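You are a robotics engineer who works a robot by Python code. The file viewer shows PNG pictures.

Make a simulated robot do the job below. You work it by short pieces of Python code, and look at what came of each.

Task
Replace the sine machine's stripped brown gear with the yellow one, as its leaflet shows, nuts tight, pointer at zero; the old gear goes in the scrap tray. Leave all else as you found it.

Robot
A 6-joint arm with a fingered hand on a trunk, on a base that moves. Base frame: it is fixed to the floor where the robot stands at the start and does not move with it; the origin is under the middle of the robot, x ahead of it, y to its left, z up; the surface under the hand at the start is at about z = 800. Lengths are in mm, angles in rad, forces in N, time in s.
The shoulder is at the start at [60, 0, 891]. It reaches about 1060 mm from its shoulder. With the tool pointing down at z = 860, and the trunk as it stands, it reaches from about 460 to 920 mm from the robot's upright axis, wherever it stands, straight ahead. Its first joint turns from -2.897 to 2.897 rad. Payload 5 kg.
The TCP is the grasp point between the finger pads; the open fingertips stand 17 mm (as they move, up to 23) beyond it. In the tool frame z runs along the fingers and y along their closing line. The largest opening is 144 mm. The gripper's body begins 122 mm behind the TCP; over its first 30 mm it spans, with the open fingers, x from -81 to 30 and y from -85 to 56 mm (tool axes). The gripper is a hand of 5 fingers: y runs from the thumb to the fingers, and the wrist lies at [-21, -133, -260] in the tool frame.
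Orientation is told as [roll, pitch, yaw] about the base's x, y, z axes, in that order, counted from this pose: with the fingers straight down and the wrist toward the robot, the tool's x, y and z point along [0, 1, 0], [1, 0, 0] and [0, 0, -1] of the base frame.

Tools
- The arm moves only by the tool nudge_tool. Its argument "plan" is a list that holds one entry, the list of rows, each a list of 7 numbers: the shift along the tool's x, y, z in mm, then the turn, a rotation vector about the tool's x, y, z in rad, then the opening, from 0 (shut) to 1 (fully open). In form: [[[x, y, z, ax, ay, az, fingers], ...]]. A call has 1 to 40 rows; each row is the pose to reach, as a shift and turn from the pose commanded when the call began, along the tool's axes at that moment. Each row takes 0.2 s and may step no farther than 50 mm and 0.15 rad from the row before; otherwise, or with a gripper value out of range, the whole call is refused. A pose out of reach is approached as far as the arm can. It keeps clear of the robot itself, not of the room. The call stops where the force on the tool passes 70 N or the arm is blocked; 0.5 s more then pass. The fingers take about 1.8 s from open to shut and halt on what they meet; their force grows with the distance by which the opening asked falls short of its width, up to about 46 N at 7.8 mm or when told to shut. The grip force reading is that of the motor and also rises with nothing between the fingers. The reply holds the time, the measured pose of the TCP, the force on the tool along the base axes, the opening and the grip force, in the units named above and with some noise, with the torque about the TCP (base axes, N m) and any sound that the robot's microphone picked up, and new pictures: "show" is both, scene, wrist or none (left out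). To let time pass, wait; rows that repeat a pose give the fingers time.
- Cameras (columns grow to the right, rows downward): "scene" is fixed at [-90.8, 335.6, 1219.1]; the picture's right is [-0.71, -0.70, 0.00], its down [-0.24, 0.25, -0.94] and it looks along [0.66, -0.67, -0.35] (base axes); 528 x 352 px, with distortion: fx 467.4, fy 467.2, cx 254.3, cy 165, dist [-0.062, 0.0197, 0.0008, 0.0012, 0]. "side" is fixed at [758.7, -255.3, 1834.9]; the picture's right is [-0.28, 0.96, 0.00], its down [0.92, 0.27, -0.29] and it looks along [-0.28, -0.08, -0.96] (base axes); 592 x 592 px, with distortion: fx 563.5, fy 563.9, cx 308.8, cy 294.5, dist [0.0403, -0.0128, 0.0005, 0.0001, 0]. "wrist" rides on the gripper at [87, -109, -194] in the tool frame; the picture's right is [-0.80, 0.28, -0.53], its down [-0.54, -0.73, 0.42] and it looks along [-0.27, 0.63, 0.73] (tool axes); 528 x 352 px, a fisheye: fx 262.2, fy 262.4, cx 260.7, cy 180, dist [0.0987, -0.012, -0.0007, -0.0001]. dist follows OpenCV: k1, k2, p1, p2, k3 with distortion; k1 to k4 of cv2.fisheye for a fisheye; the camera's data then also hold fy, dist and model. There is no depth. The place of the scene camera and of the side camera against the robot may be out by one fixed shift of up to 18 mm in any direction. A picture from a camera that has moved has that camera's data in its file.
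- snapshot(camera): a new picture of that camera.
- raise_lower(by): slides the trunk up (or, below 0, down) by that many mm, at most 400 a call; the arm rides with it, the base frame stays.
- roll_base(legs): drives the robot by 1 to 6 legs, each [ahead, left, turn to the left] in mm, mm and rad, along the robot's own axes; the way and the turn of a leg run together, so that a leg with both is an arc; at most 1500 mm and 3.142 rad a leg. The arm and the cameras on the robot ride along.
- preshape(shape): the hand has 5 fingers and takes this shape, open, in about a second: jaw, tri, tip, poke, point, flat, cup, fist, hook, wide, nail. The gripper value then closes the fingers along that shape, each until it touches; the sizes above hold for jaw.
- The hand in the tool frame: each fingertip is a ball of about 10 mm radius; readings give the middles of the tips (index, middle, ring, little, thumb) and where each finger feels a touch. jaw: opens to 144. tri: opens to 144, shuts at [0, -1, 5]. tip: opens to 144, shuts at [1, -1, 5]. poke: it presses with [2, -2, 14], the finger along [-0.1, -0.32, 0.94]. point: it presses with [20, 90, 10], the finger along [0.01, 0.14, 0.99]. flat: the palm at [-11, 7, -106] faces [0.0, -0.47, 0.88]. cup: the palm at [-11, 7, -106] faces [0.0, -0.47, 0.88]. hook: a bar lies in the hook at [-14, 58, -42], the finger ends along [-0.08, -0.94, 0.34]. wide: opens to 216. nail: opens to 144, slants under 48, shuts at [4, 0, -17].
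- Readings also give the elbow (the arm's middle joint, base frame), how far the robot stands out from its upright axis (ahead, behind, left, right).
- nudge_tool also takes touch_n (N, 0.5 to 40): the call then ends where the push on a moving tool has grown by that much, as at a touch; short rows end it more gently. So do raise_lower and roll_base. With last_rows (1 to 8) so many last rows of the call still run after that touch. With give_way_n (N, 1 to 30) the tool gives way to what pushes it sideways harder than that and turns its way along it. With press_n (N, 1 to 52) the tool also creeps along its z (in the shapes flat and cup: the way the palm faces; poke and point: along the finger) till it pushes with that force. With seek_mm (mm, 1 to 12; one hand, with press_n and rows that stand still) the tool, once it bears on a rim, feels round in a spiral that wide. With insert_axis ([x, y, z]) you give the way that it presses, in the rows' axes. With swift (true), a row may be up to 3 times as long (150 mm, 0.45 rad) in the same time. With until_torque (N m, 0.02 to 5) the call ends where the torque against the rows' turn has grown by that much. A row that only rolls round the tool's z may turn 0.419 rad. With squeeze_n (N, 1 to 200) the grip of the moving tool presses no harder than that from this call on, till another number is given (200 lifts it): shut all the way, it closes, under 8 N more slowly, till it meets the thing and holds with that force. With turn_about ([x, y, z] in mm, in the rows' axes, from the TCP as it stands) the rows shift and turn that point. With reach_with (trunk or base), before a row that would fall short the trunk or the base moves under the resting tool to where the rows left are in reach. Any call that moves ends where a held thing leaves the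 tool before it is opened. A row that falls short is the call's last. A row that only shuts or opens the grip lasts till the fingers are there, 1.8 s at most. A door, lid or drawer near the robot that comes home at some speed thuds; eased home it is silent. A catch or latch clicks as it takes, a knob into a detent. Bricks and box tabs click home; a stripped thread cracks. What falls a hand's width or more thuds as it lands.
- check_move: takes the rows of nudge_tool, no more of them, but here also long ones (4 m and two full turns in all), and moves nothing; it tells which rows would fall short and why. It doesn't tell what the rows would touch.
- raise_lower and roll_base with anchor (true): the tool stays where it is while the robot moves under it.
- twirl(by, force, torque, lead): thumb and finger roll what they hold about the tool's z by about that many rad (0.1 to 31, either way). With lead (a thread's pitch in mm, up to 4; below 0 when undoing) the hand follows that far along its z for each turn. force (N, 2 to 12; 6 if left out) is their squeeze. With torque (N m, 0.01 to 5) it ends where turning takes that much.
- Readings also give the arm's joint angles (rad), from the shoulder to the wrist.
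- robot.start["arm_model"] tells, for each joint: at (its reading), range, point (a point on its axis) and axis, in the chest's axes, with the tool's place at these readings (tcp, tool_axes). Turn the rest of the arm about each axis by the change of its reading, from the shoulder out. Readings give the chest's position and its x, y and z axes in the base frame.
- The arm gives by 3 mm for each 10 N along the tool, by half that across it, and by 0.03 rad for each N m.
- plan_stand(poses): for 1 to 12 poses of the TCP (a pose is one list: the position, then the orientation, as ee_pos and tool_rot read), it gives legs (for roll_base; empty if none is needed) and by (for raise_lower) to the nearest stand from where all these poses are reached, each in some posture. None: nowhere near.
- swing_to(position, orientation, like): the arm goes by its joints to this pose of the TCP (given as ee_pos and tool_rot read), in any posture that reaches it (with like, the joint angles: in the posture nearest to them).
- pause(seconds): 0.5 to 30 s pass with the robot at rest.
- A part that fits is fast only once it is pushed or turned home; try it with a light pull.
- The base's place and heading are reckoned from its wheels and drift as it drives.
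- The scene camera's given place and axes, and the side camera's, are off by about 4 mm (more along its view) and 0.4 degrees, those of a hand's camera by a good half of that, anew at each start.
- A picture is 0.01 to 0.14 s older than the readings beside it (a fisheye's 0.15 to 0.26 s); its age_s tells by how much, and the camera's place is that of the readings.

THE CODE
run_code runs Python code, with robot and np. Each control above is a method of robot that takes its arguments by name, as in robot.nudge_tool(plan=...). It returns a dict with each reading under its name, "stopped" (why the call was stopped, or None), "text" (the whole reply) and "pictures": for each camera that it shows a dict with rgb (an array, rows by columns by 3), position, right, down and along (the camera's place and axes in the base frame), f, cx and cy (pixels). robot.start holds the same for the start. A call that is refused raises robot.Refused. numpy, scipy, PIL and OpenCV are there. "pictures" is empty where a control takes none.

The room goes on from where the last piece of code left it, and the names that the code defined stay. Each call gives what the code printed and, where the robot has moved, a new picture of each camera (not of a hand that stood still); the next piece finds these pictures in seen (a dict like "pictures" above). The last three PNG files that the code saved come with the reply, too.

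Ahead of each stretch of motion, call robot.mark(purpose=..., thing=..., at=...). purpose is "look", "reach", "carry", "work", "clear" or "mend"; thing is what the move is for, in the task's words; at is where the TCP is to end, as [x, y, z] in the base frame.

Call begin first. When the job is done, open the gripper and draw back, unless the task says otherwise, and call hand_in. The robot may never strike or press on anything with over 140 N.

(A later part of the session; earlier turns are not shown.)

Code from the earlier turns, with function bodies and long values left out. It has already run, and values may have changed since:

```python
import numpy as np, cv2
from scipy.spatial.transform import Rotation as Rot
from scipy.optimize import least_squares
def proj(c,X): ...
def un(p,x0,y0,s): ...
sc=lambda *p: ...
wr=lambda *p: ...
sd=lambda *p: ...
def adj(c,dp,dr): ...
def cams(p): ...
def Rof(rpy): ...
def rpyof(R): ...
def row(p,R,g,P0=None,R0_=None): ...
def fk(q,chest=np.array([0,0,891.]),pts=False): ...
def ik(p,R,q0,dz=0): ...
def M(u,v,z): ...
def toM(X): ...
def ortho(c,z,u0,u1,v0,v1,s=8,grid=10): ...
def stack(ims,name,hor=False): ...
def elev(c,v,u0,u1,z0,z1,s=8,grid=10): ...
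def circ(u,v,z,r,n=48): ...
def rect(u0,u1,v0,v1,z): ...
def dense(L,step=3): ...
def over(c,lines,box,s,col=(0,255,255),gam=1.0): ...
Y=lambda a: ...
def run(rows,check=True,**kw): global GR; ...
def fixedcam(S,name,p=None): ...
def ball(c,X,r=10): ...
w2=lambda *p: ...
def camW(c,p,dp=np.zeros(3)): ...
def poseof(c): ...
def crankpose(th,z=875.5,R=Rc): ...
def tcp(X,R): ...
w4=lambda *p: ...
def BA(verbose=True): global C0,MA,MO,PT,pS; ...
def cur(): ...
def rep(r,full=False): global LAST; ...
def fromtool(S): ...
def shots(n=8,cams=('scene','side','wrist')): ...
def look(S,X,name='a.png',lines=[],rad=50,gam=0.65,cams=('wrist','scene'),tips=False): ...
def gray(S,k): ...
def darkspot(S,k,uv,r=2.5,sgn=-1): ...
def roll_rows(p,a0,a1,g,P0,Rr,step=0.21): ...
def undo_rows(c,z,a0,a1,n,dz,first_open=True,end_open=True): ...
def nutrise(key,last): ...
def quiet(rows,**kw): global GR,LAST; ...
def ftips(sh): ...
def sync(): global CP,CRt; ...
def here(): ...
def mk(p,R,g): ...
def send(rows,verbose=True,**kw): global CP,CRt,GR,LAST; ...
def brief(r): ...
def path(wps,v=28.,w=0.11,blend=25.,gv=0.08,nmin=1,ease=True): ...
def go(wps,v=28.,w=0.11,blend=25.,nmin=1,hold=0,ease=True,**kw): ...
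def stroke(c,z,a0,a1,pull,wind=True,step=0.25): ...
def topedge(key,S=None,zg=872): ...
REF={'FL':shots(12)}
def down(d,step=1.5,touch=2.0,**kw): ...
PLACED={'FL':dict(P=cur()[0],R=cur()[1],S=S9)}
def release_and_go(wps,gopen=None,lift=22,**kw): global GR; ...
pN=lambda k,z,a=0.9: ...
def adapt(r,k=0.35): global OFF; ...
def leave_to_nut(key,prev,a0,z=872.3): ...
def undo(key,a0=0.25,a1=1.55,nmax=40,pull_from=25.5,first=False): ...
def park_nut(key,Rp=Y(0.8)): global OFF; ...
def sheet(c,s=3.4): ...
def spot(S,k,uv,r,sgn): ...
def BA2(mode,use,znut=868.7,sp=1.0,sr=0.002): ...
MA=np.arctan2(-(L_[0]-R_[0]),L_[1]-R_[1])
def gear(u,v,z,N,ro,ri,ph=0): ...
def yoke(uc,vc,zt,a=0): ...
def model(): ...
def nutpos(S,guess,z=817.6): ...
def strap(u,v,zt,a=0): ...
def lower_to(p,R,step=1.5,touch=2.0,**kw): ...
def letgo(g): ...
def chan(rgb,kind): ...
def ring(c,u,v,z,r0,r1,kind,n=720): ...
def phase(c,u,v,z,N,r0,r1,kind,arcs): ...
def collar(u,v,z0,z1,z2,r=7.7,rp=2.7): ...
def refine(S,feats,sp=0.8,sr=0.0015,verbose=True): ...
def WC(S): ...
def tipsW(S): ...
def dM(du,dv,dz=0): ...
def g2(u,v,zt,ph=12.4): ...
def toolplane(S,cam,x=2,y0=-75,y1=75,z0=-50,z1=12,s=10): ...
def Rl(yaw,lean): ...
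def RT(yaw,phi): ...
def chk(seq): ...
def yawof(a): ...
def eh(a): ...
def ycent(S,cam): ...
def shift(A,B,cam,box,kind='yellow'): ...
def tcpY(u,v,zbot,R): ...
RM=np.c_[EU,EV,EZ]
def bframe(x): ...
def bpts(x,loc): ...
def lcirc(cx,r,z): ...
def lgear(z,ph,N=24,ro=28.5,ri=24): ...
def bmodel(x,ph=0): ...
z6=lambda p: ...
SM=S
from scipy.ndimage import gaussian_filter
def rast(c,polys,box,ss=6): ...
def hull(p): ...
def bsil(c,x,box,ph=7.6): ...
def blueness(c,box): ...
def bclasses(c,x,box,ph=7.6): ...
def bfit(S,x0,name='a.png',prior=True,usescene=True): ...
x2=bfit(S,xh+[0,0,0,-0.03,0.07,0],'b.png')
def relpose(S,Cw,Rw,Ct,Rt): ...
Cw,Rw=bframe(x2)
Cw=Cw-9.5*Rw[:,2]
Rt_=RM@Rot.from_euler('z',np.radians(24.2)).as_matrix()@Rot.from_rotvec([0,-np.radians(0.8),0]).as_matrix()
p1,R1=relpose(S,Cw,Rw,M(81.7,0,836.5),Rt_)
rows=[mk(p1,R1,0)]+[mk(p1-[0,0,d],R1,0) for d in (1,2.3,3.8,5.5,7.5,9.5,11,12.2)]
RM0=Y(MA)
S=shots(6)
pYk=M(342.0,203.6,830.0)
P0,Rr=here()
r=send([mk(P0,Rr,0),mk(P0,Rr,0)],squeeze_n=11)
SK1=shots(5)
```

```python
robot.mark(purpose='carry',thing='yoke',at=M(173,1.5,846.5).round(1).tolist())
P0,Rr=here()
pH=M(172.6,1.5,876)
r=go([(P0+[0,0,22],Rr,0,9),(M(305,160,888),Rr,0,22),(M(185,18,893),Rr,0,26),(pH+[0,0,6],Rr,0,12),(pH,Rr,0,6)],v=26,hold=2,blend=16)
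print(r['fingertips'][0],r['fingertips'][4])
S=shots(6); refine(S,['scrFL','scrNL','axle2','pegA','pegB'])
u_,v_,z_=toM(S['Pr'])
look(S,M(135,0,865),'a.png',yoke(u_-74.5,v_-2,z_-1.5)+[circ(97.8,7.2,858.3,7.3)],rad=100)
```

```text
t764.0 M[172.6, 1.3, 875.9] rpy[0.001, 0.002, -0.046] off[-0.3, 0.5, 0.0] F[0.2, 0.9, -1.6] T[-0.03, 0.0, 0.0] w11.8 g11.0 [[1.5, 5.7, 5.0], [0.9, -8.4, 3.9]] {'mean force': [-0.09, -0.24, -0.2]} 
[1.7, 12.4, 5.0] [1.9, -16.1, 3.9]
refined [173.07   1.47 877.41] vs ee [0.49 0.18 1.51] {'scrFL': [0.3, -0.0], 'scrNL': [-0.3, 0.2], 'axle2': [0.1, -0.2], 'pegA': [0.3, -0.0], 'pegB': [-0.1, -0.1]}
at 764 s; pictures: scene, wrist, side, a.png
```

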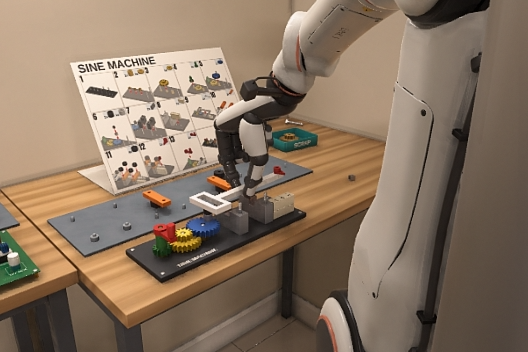

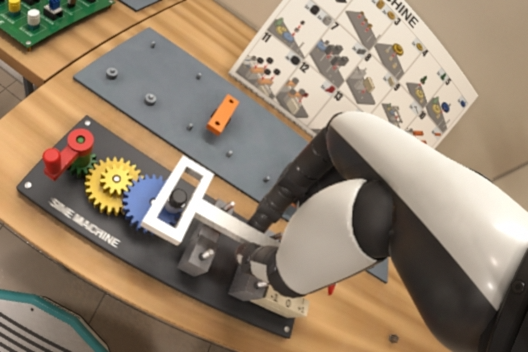

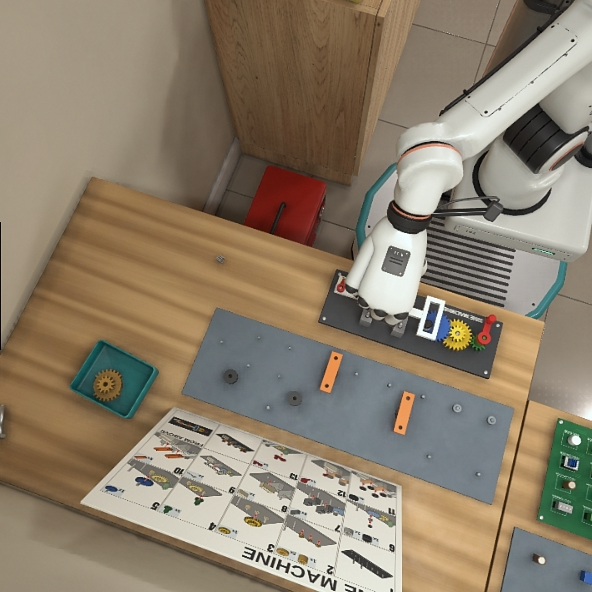

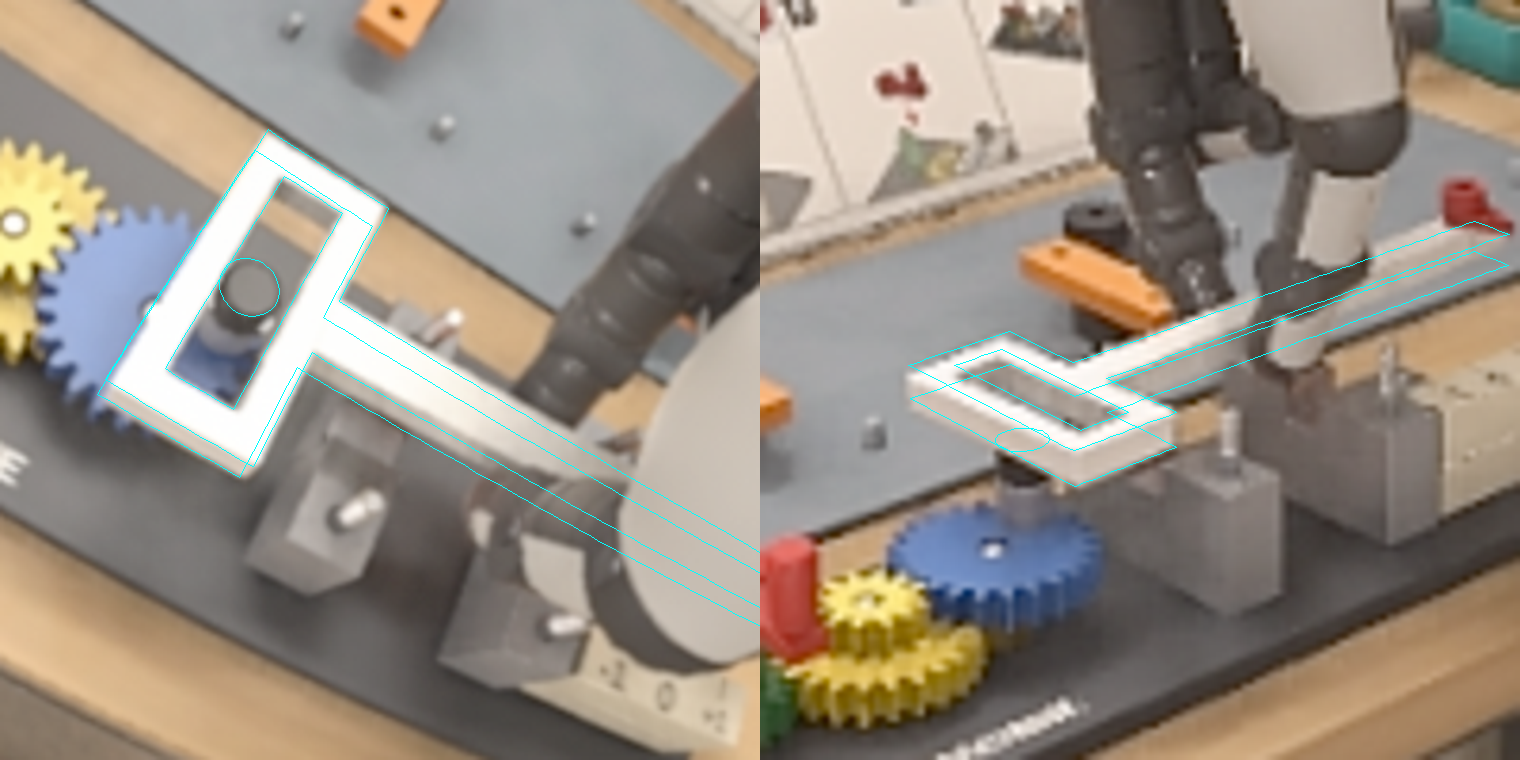

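```python
def pframe(x): return M(x[0],x[1],x[2]),RM@Rot.from_rotvec(x[3:6]).as_matrix()
def ppts(x,loc): C_,R_=pframe(x); return C_+np.atleast_2d(loc)@R_.T
def seg(a,b,n): return np.linspace(a,b,n+2)[1:-1]
def edgefit(views,x0,sig,its=4,rng=3.0):
    """views: list of (cam, channel image, [(a,b,n,outward normal (local))]); the part is brighter than what is round it"""
    x=np.array(x0,float); x0=x.copy()
    for it in range(its):
        O=[]
        for c_,g,E,w in views:
            for a,b,n,nr in E:
                Pl=seg(np.array(a,float),np.array(b,float),n); d=(np.array(b,float)-a)/np.linalg.norm(np.array(b,float)-a)
                U=proj(c_,ppts(x,Pl)); T=proj(c_,ppts(x,Pl+d))-U; T/=np.linalg.norm(T,axis=1)[:,None]; N=np.c_[-T[:,1],T[:,0]]
                N*=np.sign(((proj(c_,ppts(x,Pl+np.array(nr)))-U)*N).sum(1))[:,None]
                s=np.arange(-rng,rng+.01,0.1)
                for p,u,nn in zip(Pl,U,N):
                    q=(u+s[:,None]*nn).astype(np.float32); v=cv2.remap(g,q[:,:1],q[:,1:],cv2.INTER_CUBIC).ravel(); gr=-np.gradient(gaussian_filter(v,3)); k=gr.argmax()
                    if 0<k<len(s)-1 and gr[k]>1.2: O.append((c_,p,u+s[k]*nn,nn,w))
        def res(y):
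            o=[]
            for c_,_,_,_ in views:
                Q=[q for q in O if q[0] is c_]
                if Q: o.append(((proj(c_,ppts(y[:6],np.array([q[1] for q in Q])))-np.array([q[2] for q in Q]))*np.array([q[3] for q in Q])).sum(1)*Q[0][4]+y[6]*Q[0][4])
            return np.r_[np.concatenate(o)/0.4,(y[:6]-x0)/sig,y[6]/0.5]
        s_=least_squares(res,np.r_[x,0],loss='soft_l1',x_scale=[1,1,1,.01,.01,.01,1]); x=s_.x[:6]; rng=max(1.5,rng*0.7)
    return x,len(O),round(float(np.sqrt(np.mean(s_.fun**2))*0.4),2),round(s_.x[6],2)
YE_w=[((-17,-34,0),(-17,34,0),14,(-1,0,0)),((-15,36,0),(15,36,0),7,(0,1,0)),((17,10,0),(17,34,0),6,(1,0,0)),((22,7.2,0),(62,7.2,0),10,(0,1,0)),
      ((-8,-25,0),(-8,25,0),10,(1,0,0)),((8,-25,0),(8,25,0),10,(-1,0,0)),((-7,-27.5,0),(7,-27.5,0),4,(0,1,0)),((-15,-36,-10),(15,-36,-10),6,(0,-1,0)),((22,-7.2,-10),(55,-7.2,-10),8,(0,-1,0))]
YE_s=[((-15,36,0),(15,36,0),6,(0,1,0)),((22,7.2,0),(55,7.2,0),6,(0,1,0)),((-17,-34,-10),(-17,34,-10),10,(-1,0,0)),((-15,-36,-10),(15,-36,-10),5,(0,-1,0)),((115,7.2,0),(150,7.2,0),6,(0,1,0))]
YE_d=[((-17,-34,0),(-17,34,0),12,(-1,0,0)),((-15,-36,0),(15,-36,0),6,(0,-1,0)),((8,-25,0),(8,25,0),8,(-1,0,0))]
def yfit(S,x0):
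    V=[(WC(S),chan(S['wrist']['rgb'],'gray'),YE_w,1.0),(fixedcam(S,'scene'),chan(S['scene']['rgb'],'gray'),YE_s,1.0),(fixedcam(S,'side'),chan(S['side']['rgb'],'gray'),YE_d,0.7)]
    return edgefit(V,x0,np.array([3,3,3,.06,.04,.04]))
def red(S,cam,X,rad=9):
    c_=WC(S) if cam=='wrist' else fixedcam(S,cam); uv=proj(c_,X)[0]; x0,y0=(uv-rad).astype(int); g=chan(c_['rgb'],'red')[y0:y0+2*rad+1,x0:x0+2*rad+1]; g=np.clip(g-55,0,None)
    yy,xx=np.mgrid[y0:y0+2*rad+1,x0:x0+2*rad+1]; return c_,np.array([(g*xx).sum(),(g*yy).sum()])/max(g.sum(),1e-6)
def yrep(S,x):
    out=[]
    for cam in ('scene','side'):
        X=ppts(x,[164,-4,5])[0]; c_,q=red(S,cam,X); out.append((q-proj(c_,X)[0]).round(1))
    print('centre',x[:3].round(2),'rot deg',np.degrees(x[3:]).round(2),'pointer residual px',out)
A=REF['yoke']; print(toM(A.get('Pr',A['P'])))
xa,*e=yfit(A,[87.7,0,845.3,0,0,0]); print(e); yrep(A,xa)
xk,*e=yfit(S,[98.6,-0.5,875.5,0,0,0]); print(e); yrep(S,xk)
def ymodel(x): 
    o=[(-17,-36),(17,-36),(17,-7.2),(172.5,-7.2),(172.5,7.2),(17,7.2),(17,36),(-17,36),(-17,-36)]
    return [ppts(x,[(a,b,0) for a,b in o]),ppts(x,[(a,b,-10) for a,b in o]),ppts(x,[(-8,-27.5,0),(8,-27.5,0),(8,27.5,0),(-8,27.5,0),(-8,-27.5,0)])]
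look(S,M(165,0,865),'a.png',ymodel(xk),rad=110,cams=('wrist','scene','side')); look(A,M(160,0,845),'b.png',ymodel(xa),rad=110,cams=('wrist','scene','side'))
```

```text
[164.71   0.43 844.9 ]
[127, 0.28, np.float64(-0.23)]
centre [ 88.57  -1.37 845.39] rot deg [0.33 0.13 0.06] pointer residual px [array([-0.5, -1. ]), array([-0.7,  0.5])]
[131, 0.28, np.float64(-0.1)]
centre [ 98.73  -0.27 875.05] rot deg [-0.25 -1.4   1.4 ] pointer residual px [array([-0.4, -0.6]), array([-0.5,  0.7])]
at 764 s; pictures: a.png, b.png
```

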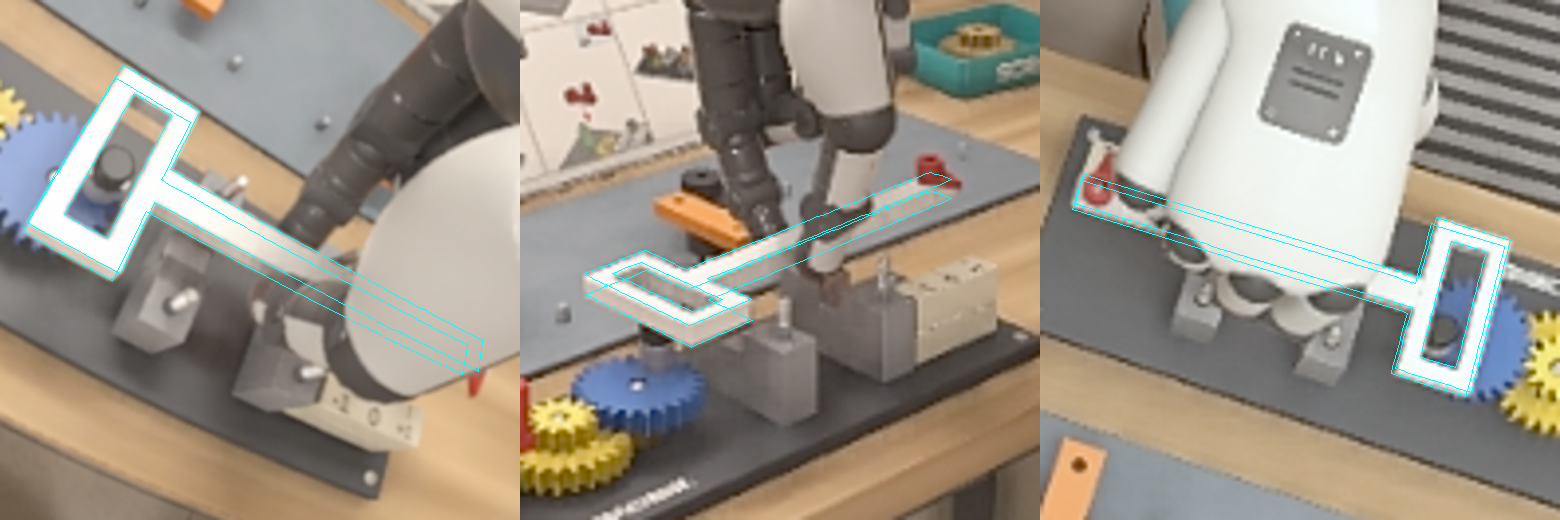

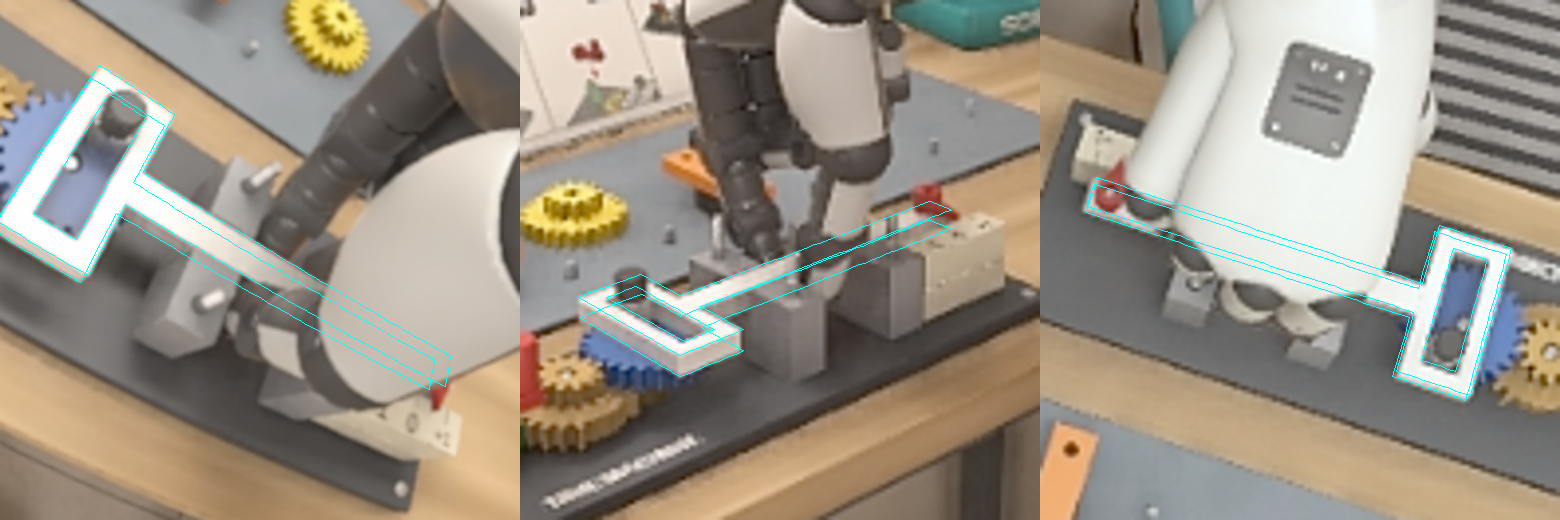

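```python
Cw,Rw=pframe(xk); Ct,Rt_=pframe([98.0,-0.3,871.0,0,np.radians(0.3),0])
p1,R1=relpose(S,Cw,Rw,Ct,Rt_); print(toM(p1))
rows=[mk(p1+[0,0,1.5],R1,0)]+[mk(p1-[0,0,d],R1,0) for d in (1,3.5,6,9,11.5,12.5,12.5)]
r=send(rows,touch_n=2.5); print(r['fingertips'][0],r['fingertips'][4])
S=shots(6); refine(S,['scrFL','scrNL','axle2','pegA','pegB'])
xk,*e=yfit(S,[98.0,-0.3,858.5,0,0,0]); print(e); yrep(S,xk)
look(S,M(135,0,850),'a.png',ymodel(xk),rad=90)
```

```text
[171.93  -0.36 869.75]
t765.8 M[173.4, -0.2, 858.4] rpy[0.031, -0.004, -0.063] off[0.0, -1.0, 1.3] F[-0.3, 0.6, -0.1] T[0.0, 0.02, 0.02] w11.9 g11.5 [[1.1, 6.2, 5.1], [0.2, -8.1, 3.3]]  
[1.7, 12.4, 5.0] [-0.2, -15.7, 3.2]
refined [172.9   -0.16 858.28] vs ee [-0.54  0.02 -0.12] {'scrFL': [0.3, -0.0], 'scrNL': [-0.3, 0.1], 'axle2': [-0.1, -0.2], 'pegA': [0.1, 0.1], 'pegB': [0.1, 0.1]}
[131, 0.32, np.float64(-0.08)]
centre [ 98.65  -1.75 858.13] rot deg [-0.41  0.02  1.2 ] pointer residual px [array([-0.7, -0.9]), array([-0.9,  1.4])]
at 766 s; pictures: scene, wrist, side, a.png
```

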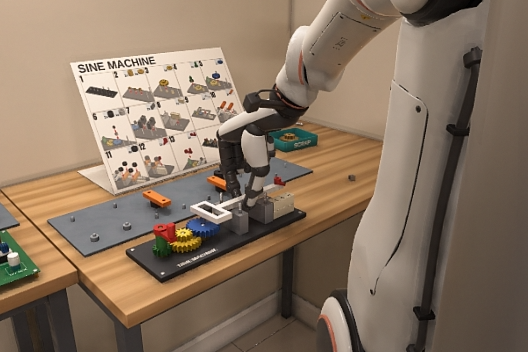

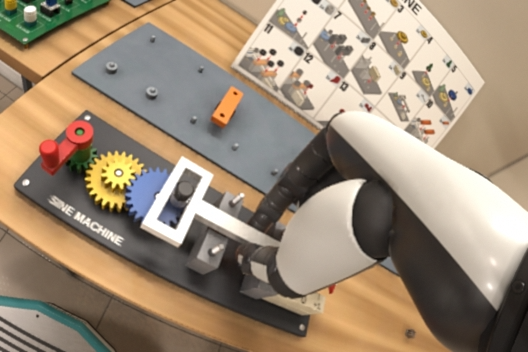

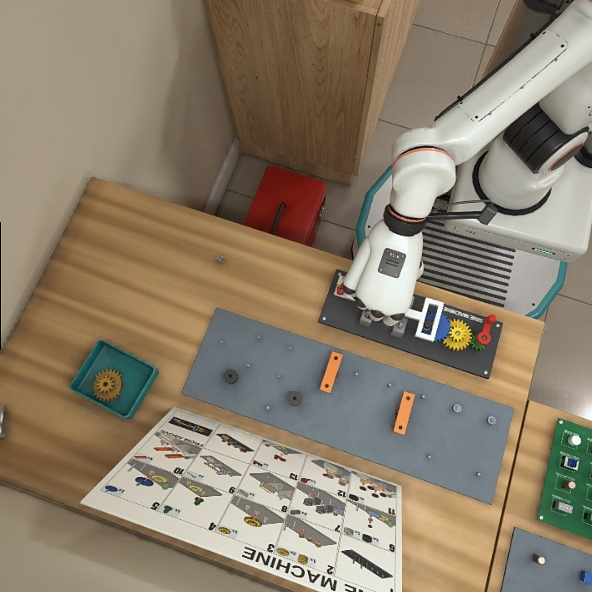

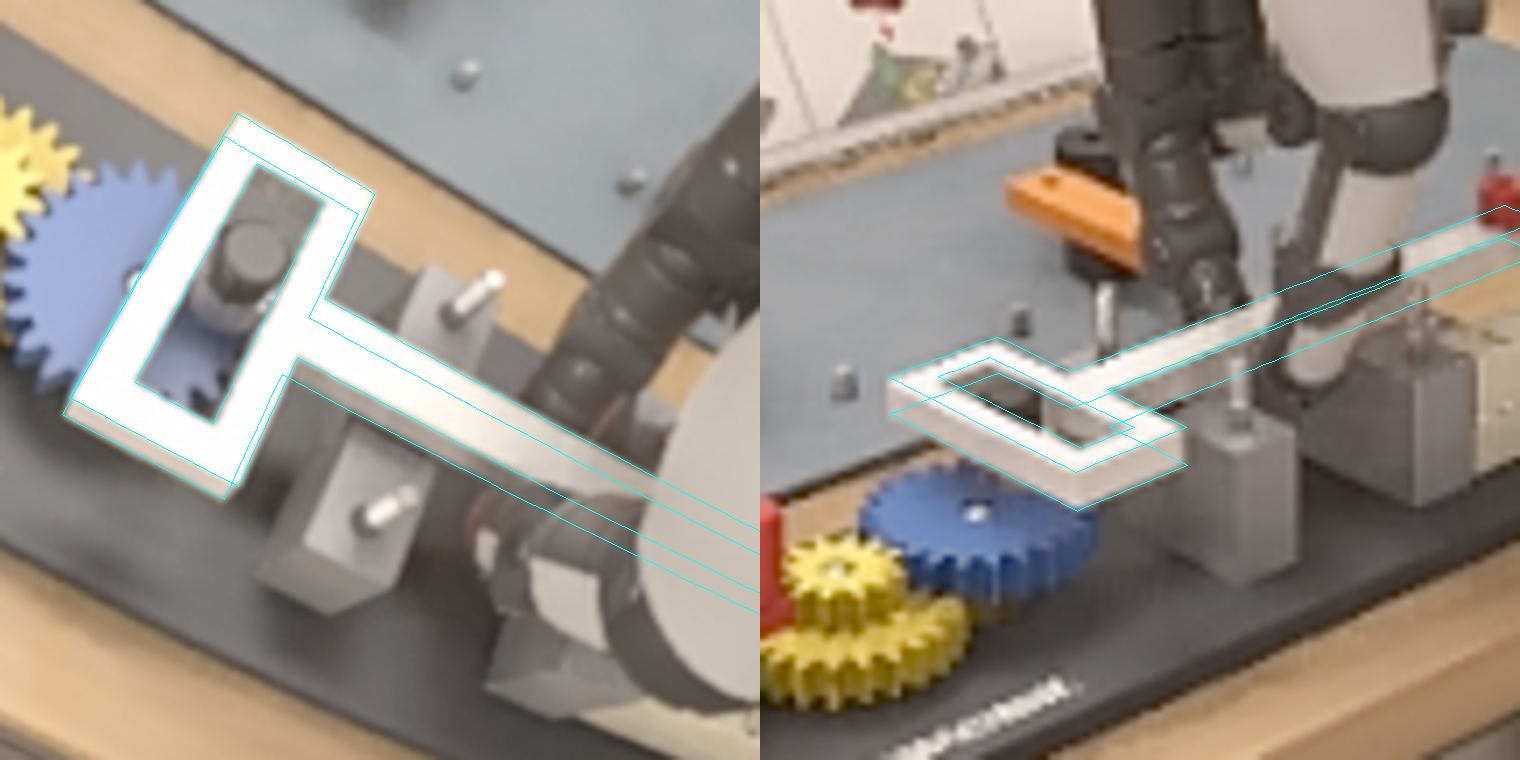

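```python
xk2=xk.copy(); xk2[5]+=np.radians(0.2)
Cw,Rw=pframe(xk2); Ct,Rt_=pframe([98.3,-0.4,858.1,0,np.radians(0.2),0])
p1,R1=relpose(S,Cw,Rw,Ct,Rt_); print(toM(p1))
rows=[mk(p1-[0,0,d],R1,0) for d in (0.2,0.8,2,3.3,5,7.5,10,12,13.5,14.5)]
r=send(rows,touch_n=2.5); print(r['fingertips'][0],r['fingertips'][4])
S=shots(6); refine(S,['scrFL','scrNL','axle2','pegA','pegB'])
xk,*e=yfit(S,[98.0,-0.3,S['Pr'][2]-0.3,0,0,0]); print(e); yrep(S,xk)
look(S,M(150,0,845),'a.png',ymodel(xk),rad=105)
```

```text
[171.59  -0.82 856.99]
t767.5 M[170.9, -0.9, 853.9] rpy[0.037, -0.01, -0.087] off[-0.1, 1.3, -0.5] F[-0.4, 0.1, -0.4] T[0.01, -0.02, 0.01] w12.2 g11.5 [[1.3, 6.2, 4.7], [1.4, -8.5, 4.2]]  stopped in row 6: the force on the tool changed by as much as was asked; the commanded pos
[1.7, 12.4, 5.0] [-0.2, -15.7, 3.2]
refined [171.98  -0.25 855.61] vs ee [1.11 0.64 1.71] {'scrFL': [0.2, -0.0], 'scrNL': [-0.4, 0.1], 'axle2': [0.1, -0.2], 'pegA': [0.1, 0.0], 'pegB': [0.2, 0.1]}
[132, 0.24, np.float64(-0.21)]
centre [ 97.76   0.08 857.37] rot deg [-1.   -0.04 -0.21] pointer residual px [array([-1. , -0.9]), array([-1.6,  2.2])]
at 768 s; pictures: scene, wrist, side, a.png
```

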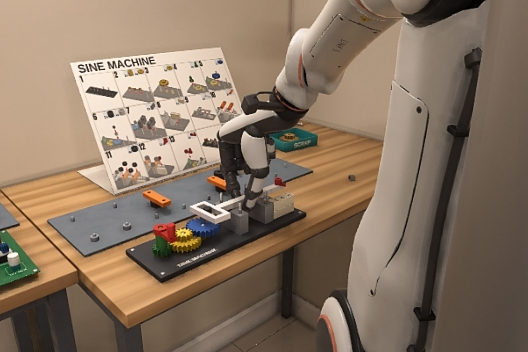

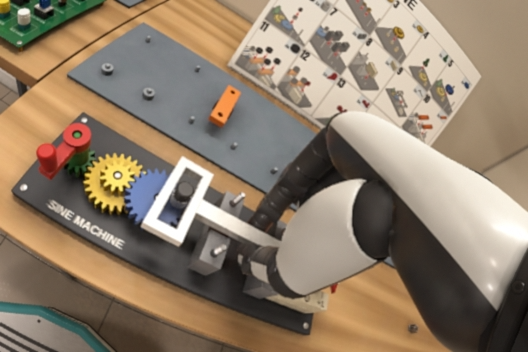

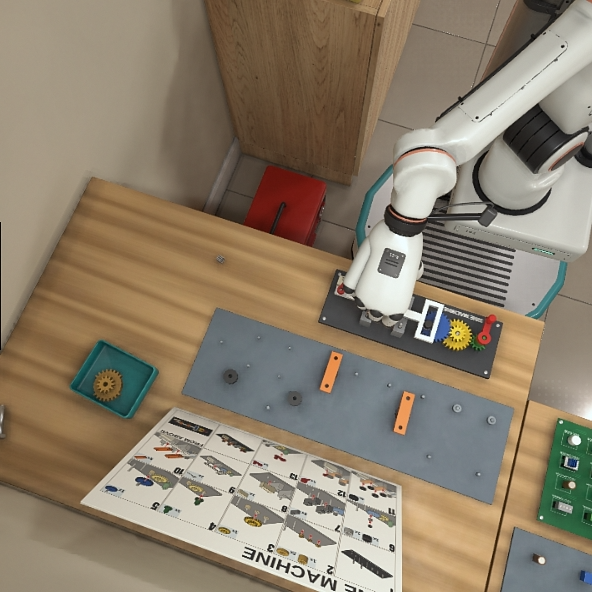

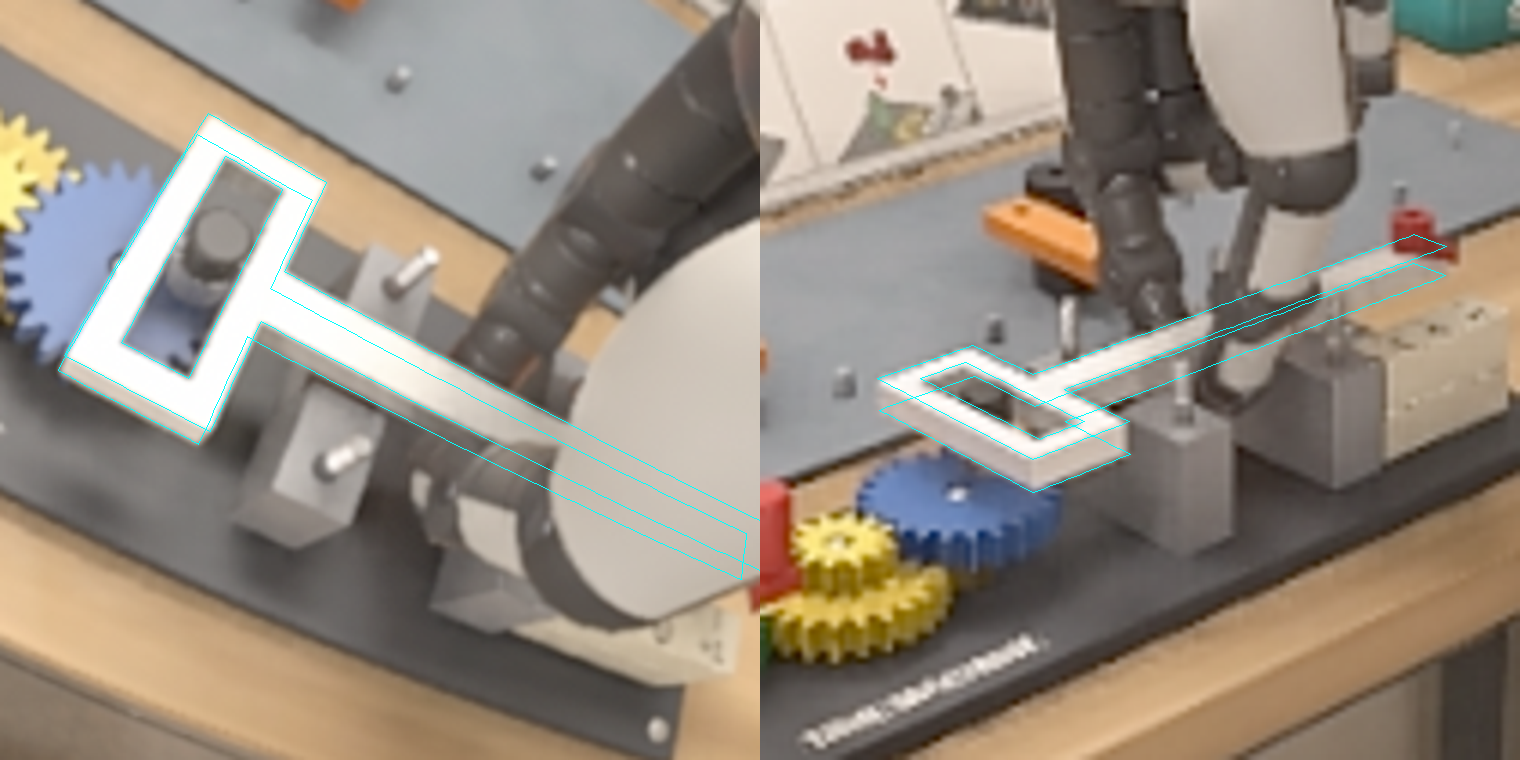

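```python
def zz(S,x):
    cs=fixedcam(S,'side'); cw=WC(S); cc=fixedcam(S,'scene'); X=ppts(x,[158,-3,0])[0]; o=[]
    for c_,h in ((cs,18),(cc,18),(cw,26)):
        uv=proj(c_,X)[0]; o.append(over(c_,ymodel(x)[:1]+[ppts(x,[[164,0,10]]),ppts(x,[[164,-24,2]])],(int(uv[0])-h,int(uv[1])-h,int(uv[0])+h,int(uv[1])+h),500/(2*h),gam=0.7))
    return o
stack(zz(A,xa),'a.png',True); stack(zz(S,xk),'b.png',True)
print(r['text'][:400])
```

```text
clock: 767.5
ee_pos: [460.0, -194.9, 853.9]
tool_rot: [0.037, -0.01, -0.087]
contact_force: [-0.4, 0.1, -0.4]
wrist_torque: [0.01, -0.02, 0.01]
width: 12.2
gripper_force: 11.5
shape: tip
fingertips: [[1.7, 12.4, 5.0], [-12.4, -1.8, -83.1], [-34.8, -5.9, -92.3], [-51.6, -7.4, -99.7], [-0.2, -15.7, 3.2]]
touch: [[1.3, 6.2, 4.7], -, -, -, [1.4, -8.5, 4.2]]
joint angles: [0.686, -0.257, 0.0, 2.243, 0.
at 768 s; pictures: a.png, b.png
```

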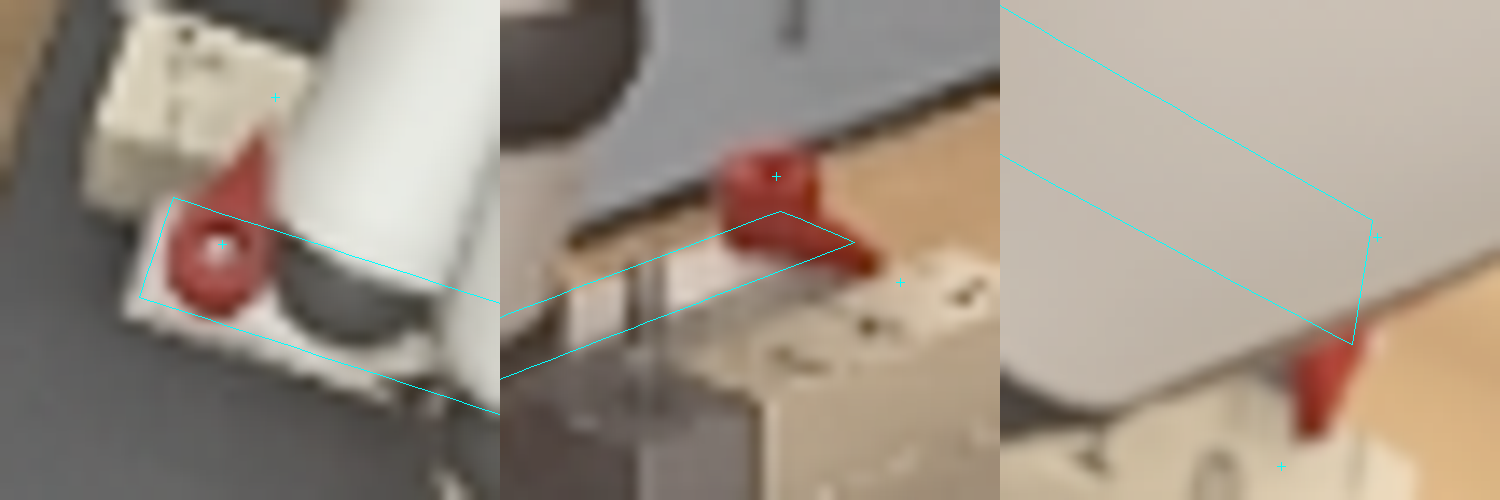

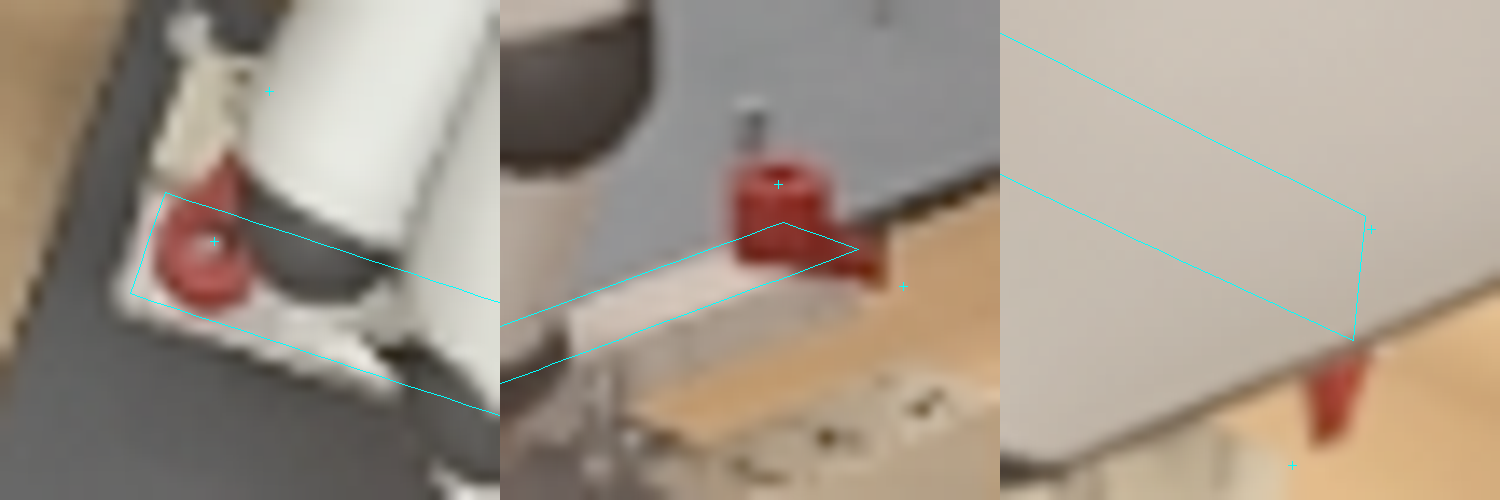

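```python
def slotview(S,x,pin):
    cw=WC(S); X=ppts(x,[0,pin[1]-x[1],0])[0]; uv=proj(cw,X)[0]; h=24
    Ls=[ppts(x,[(-8,-27.5,z),(8,-27.5,z),(8,27.5,z),(-8,27.5,z),(-8,-27.5,z)]) for z in (0,-10)]+[circ(pin[0],pin[1],858.3,7.3),circ(pin[0],pin[1],846.3,8)]
    b=(int(uv[0])-h,int(uv[1])-h,int(uv[0])+h,int(uv[1])+h)
    return [over(cw,Ls,b,15,gam=0.8),over(cw,[],b,15,gam=0.8)]
stack(slotview(S,xk,(97.8,7.2)),'a.png',True); stack(slotview(A,xa,(87.9,16.4)),'b.png',True)
cw=WC(S); a=ortho(cw,845.5,115,175,-40,40,s=9); b=ortho(WC(A),845.5,115,175,-40,40,s=9)
P=PLACED['blue']['S']; 
stack([a,b,ortho(fixedcam(SM,'scene'),845.5,115,175,-40,40,s=9)],'c.png',True)
```

```text
at 768 s; pictures: a.png, b.png, c.png
```

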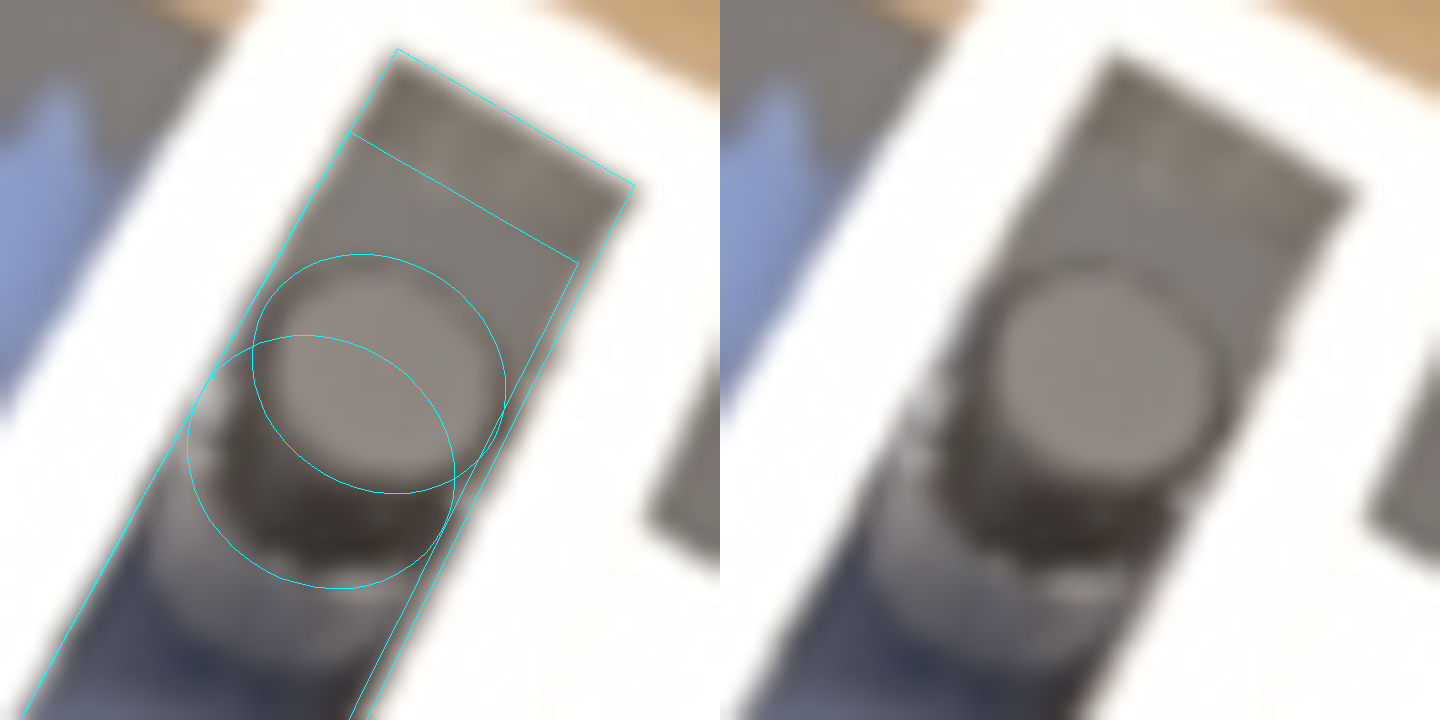

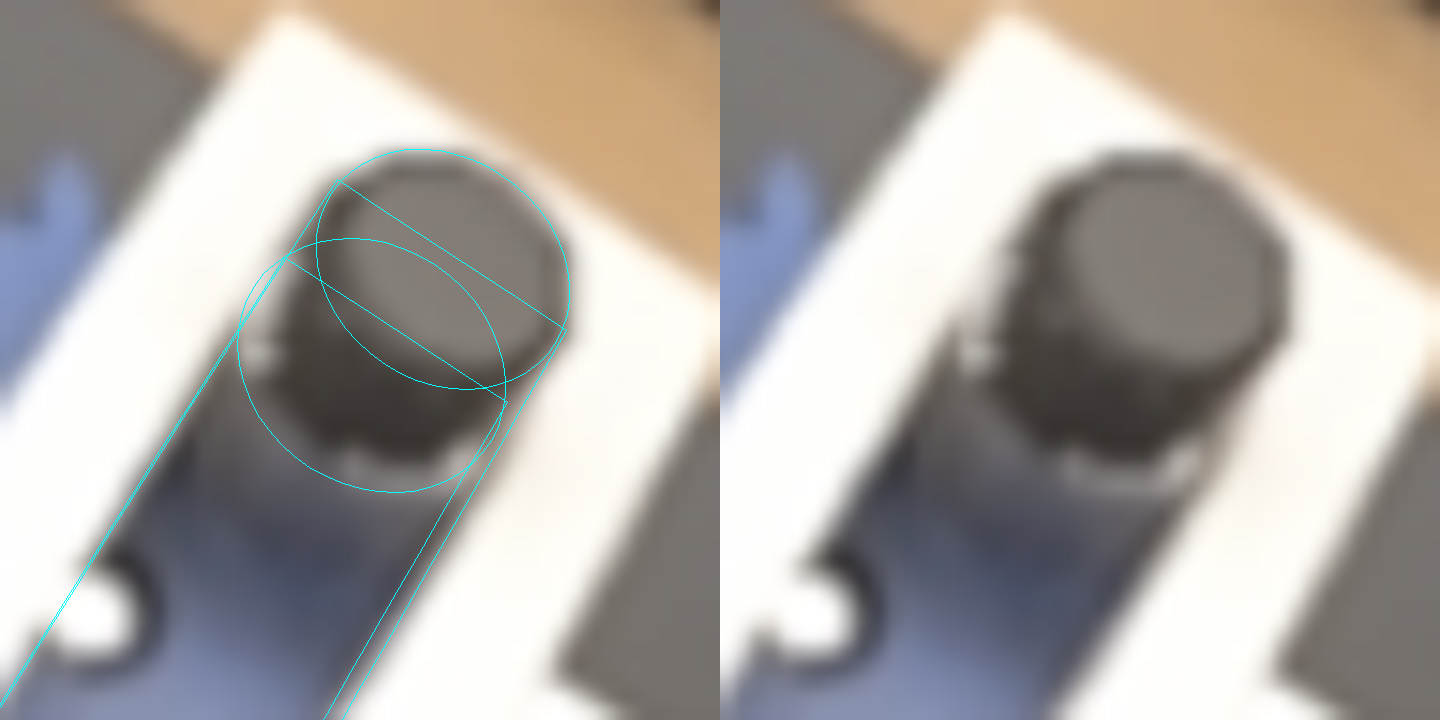

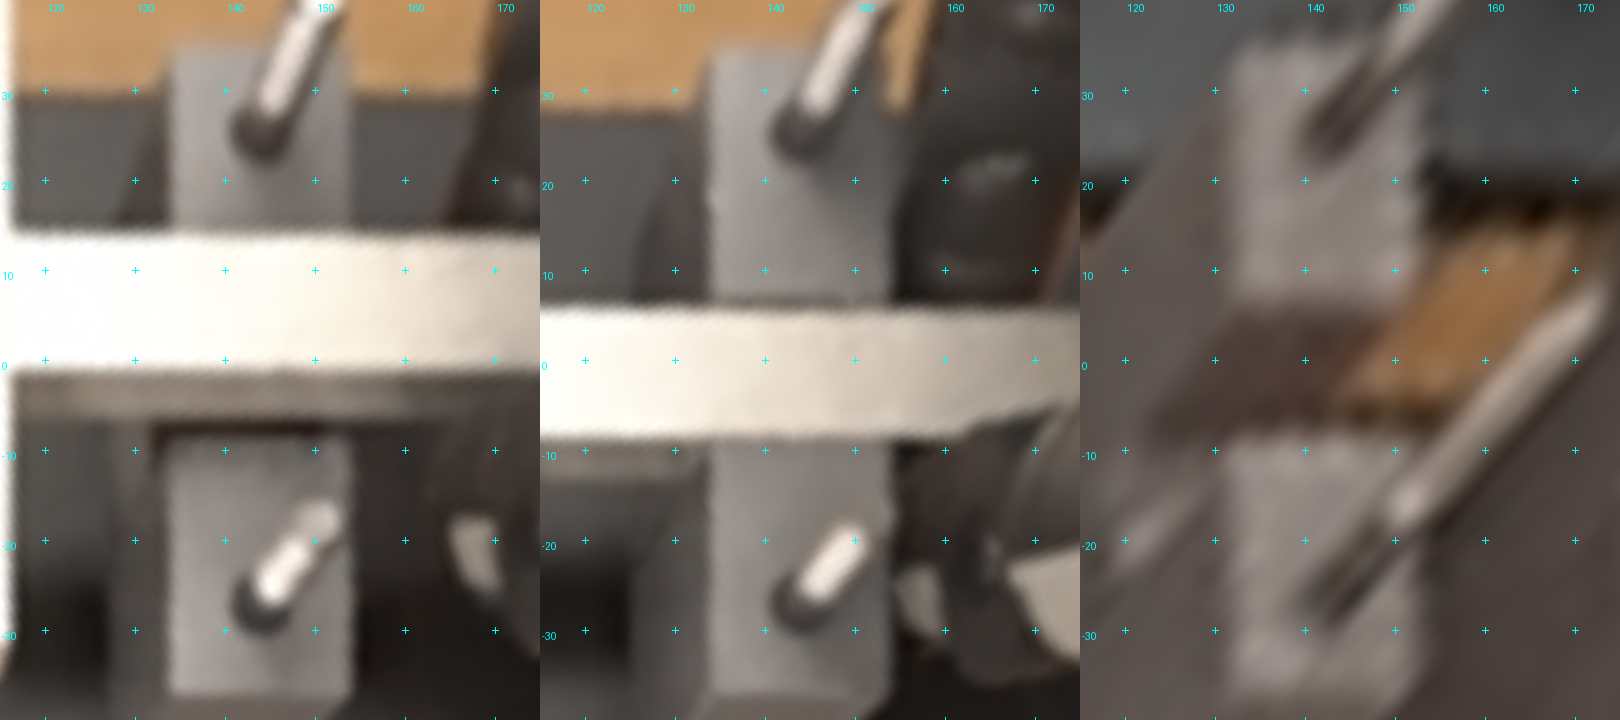

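```python
P0,Rr=here(); R1=Rot.from_rotvec([0,0,np.radians(0.3)]).as_matrix()@Rr; print(toM(P0))
rows=[mk(P0+dM(0.2,dv,-d),R1,0) for dv,d in ((-0.6,0),(-1.1,0.6),(-1.2,1.6),(-1.0,3),(-0.8,5),(-0.8,7),(-0.8,9),(-0.8,10.5),(-0.8,12))]
r=send(rows,touch_n=3.0); print(r['fingertips'][0],r['fingertips'][4])
S=shots(6); refine(S,['scrFL','scrNL','axle2','pegA','pegB'])
xk,*e=yfit(S,[98.0,-0.8,S['Pr'][2]+0.3,0,0,0]); print(e); yrep(S,xk)
look(S,M(150,0,845),'a.png',ymodel(xk),rad=105)
```

```text
[171.65  -0.91 854.52]
t769.2 M[172.2, -0.4, 851.0] rpy[0.04, -0.01, -0.089] off[1.1, -0.0, -1.4] F[-0.3, -0.9, -0.2] T[-0.03, -0.02, 0.0] w12.3 g11.0 [[1.0, 6.0, 5.2], [0.8, -8.8, 4.0]]  stopped in row 6: the force on the tool changed by as much as was asked; the commanded pos
[1.7, 12.4, 5.0] [-0.2, -15.7, 3.2]
refined [172.01  -1.57 852.39] vs ee [-0.14 -1.13  1.39] {'scrFL': [0.1, 0.1], 'scrNL': [-0.5, 0.1], 'axle2': [0.0, -0.2], 'pegA': [0.3, -0.0], 'pegB': [0.1, 0.1]}
[131, 0.28, np.float64(-0.23)]
centre [ 97.91  -1.06 855.04] rot deg [-3.71  0.05  0.06] pointer residual px [array([-0.8, -1.5]), array([-1.5,  1.6])]
at 769 s; pictures: scene, wrist, side, a.png
```

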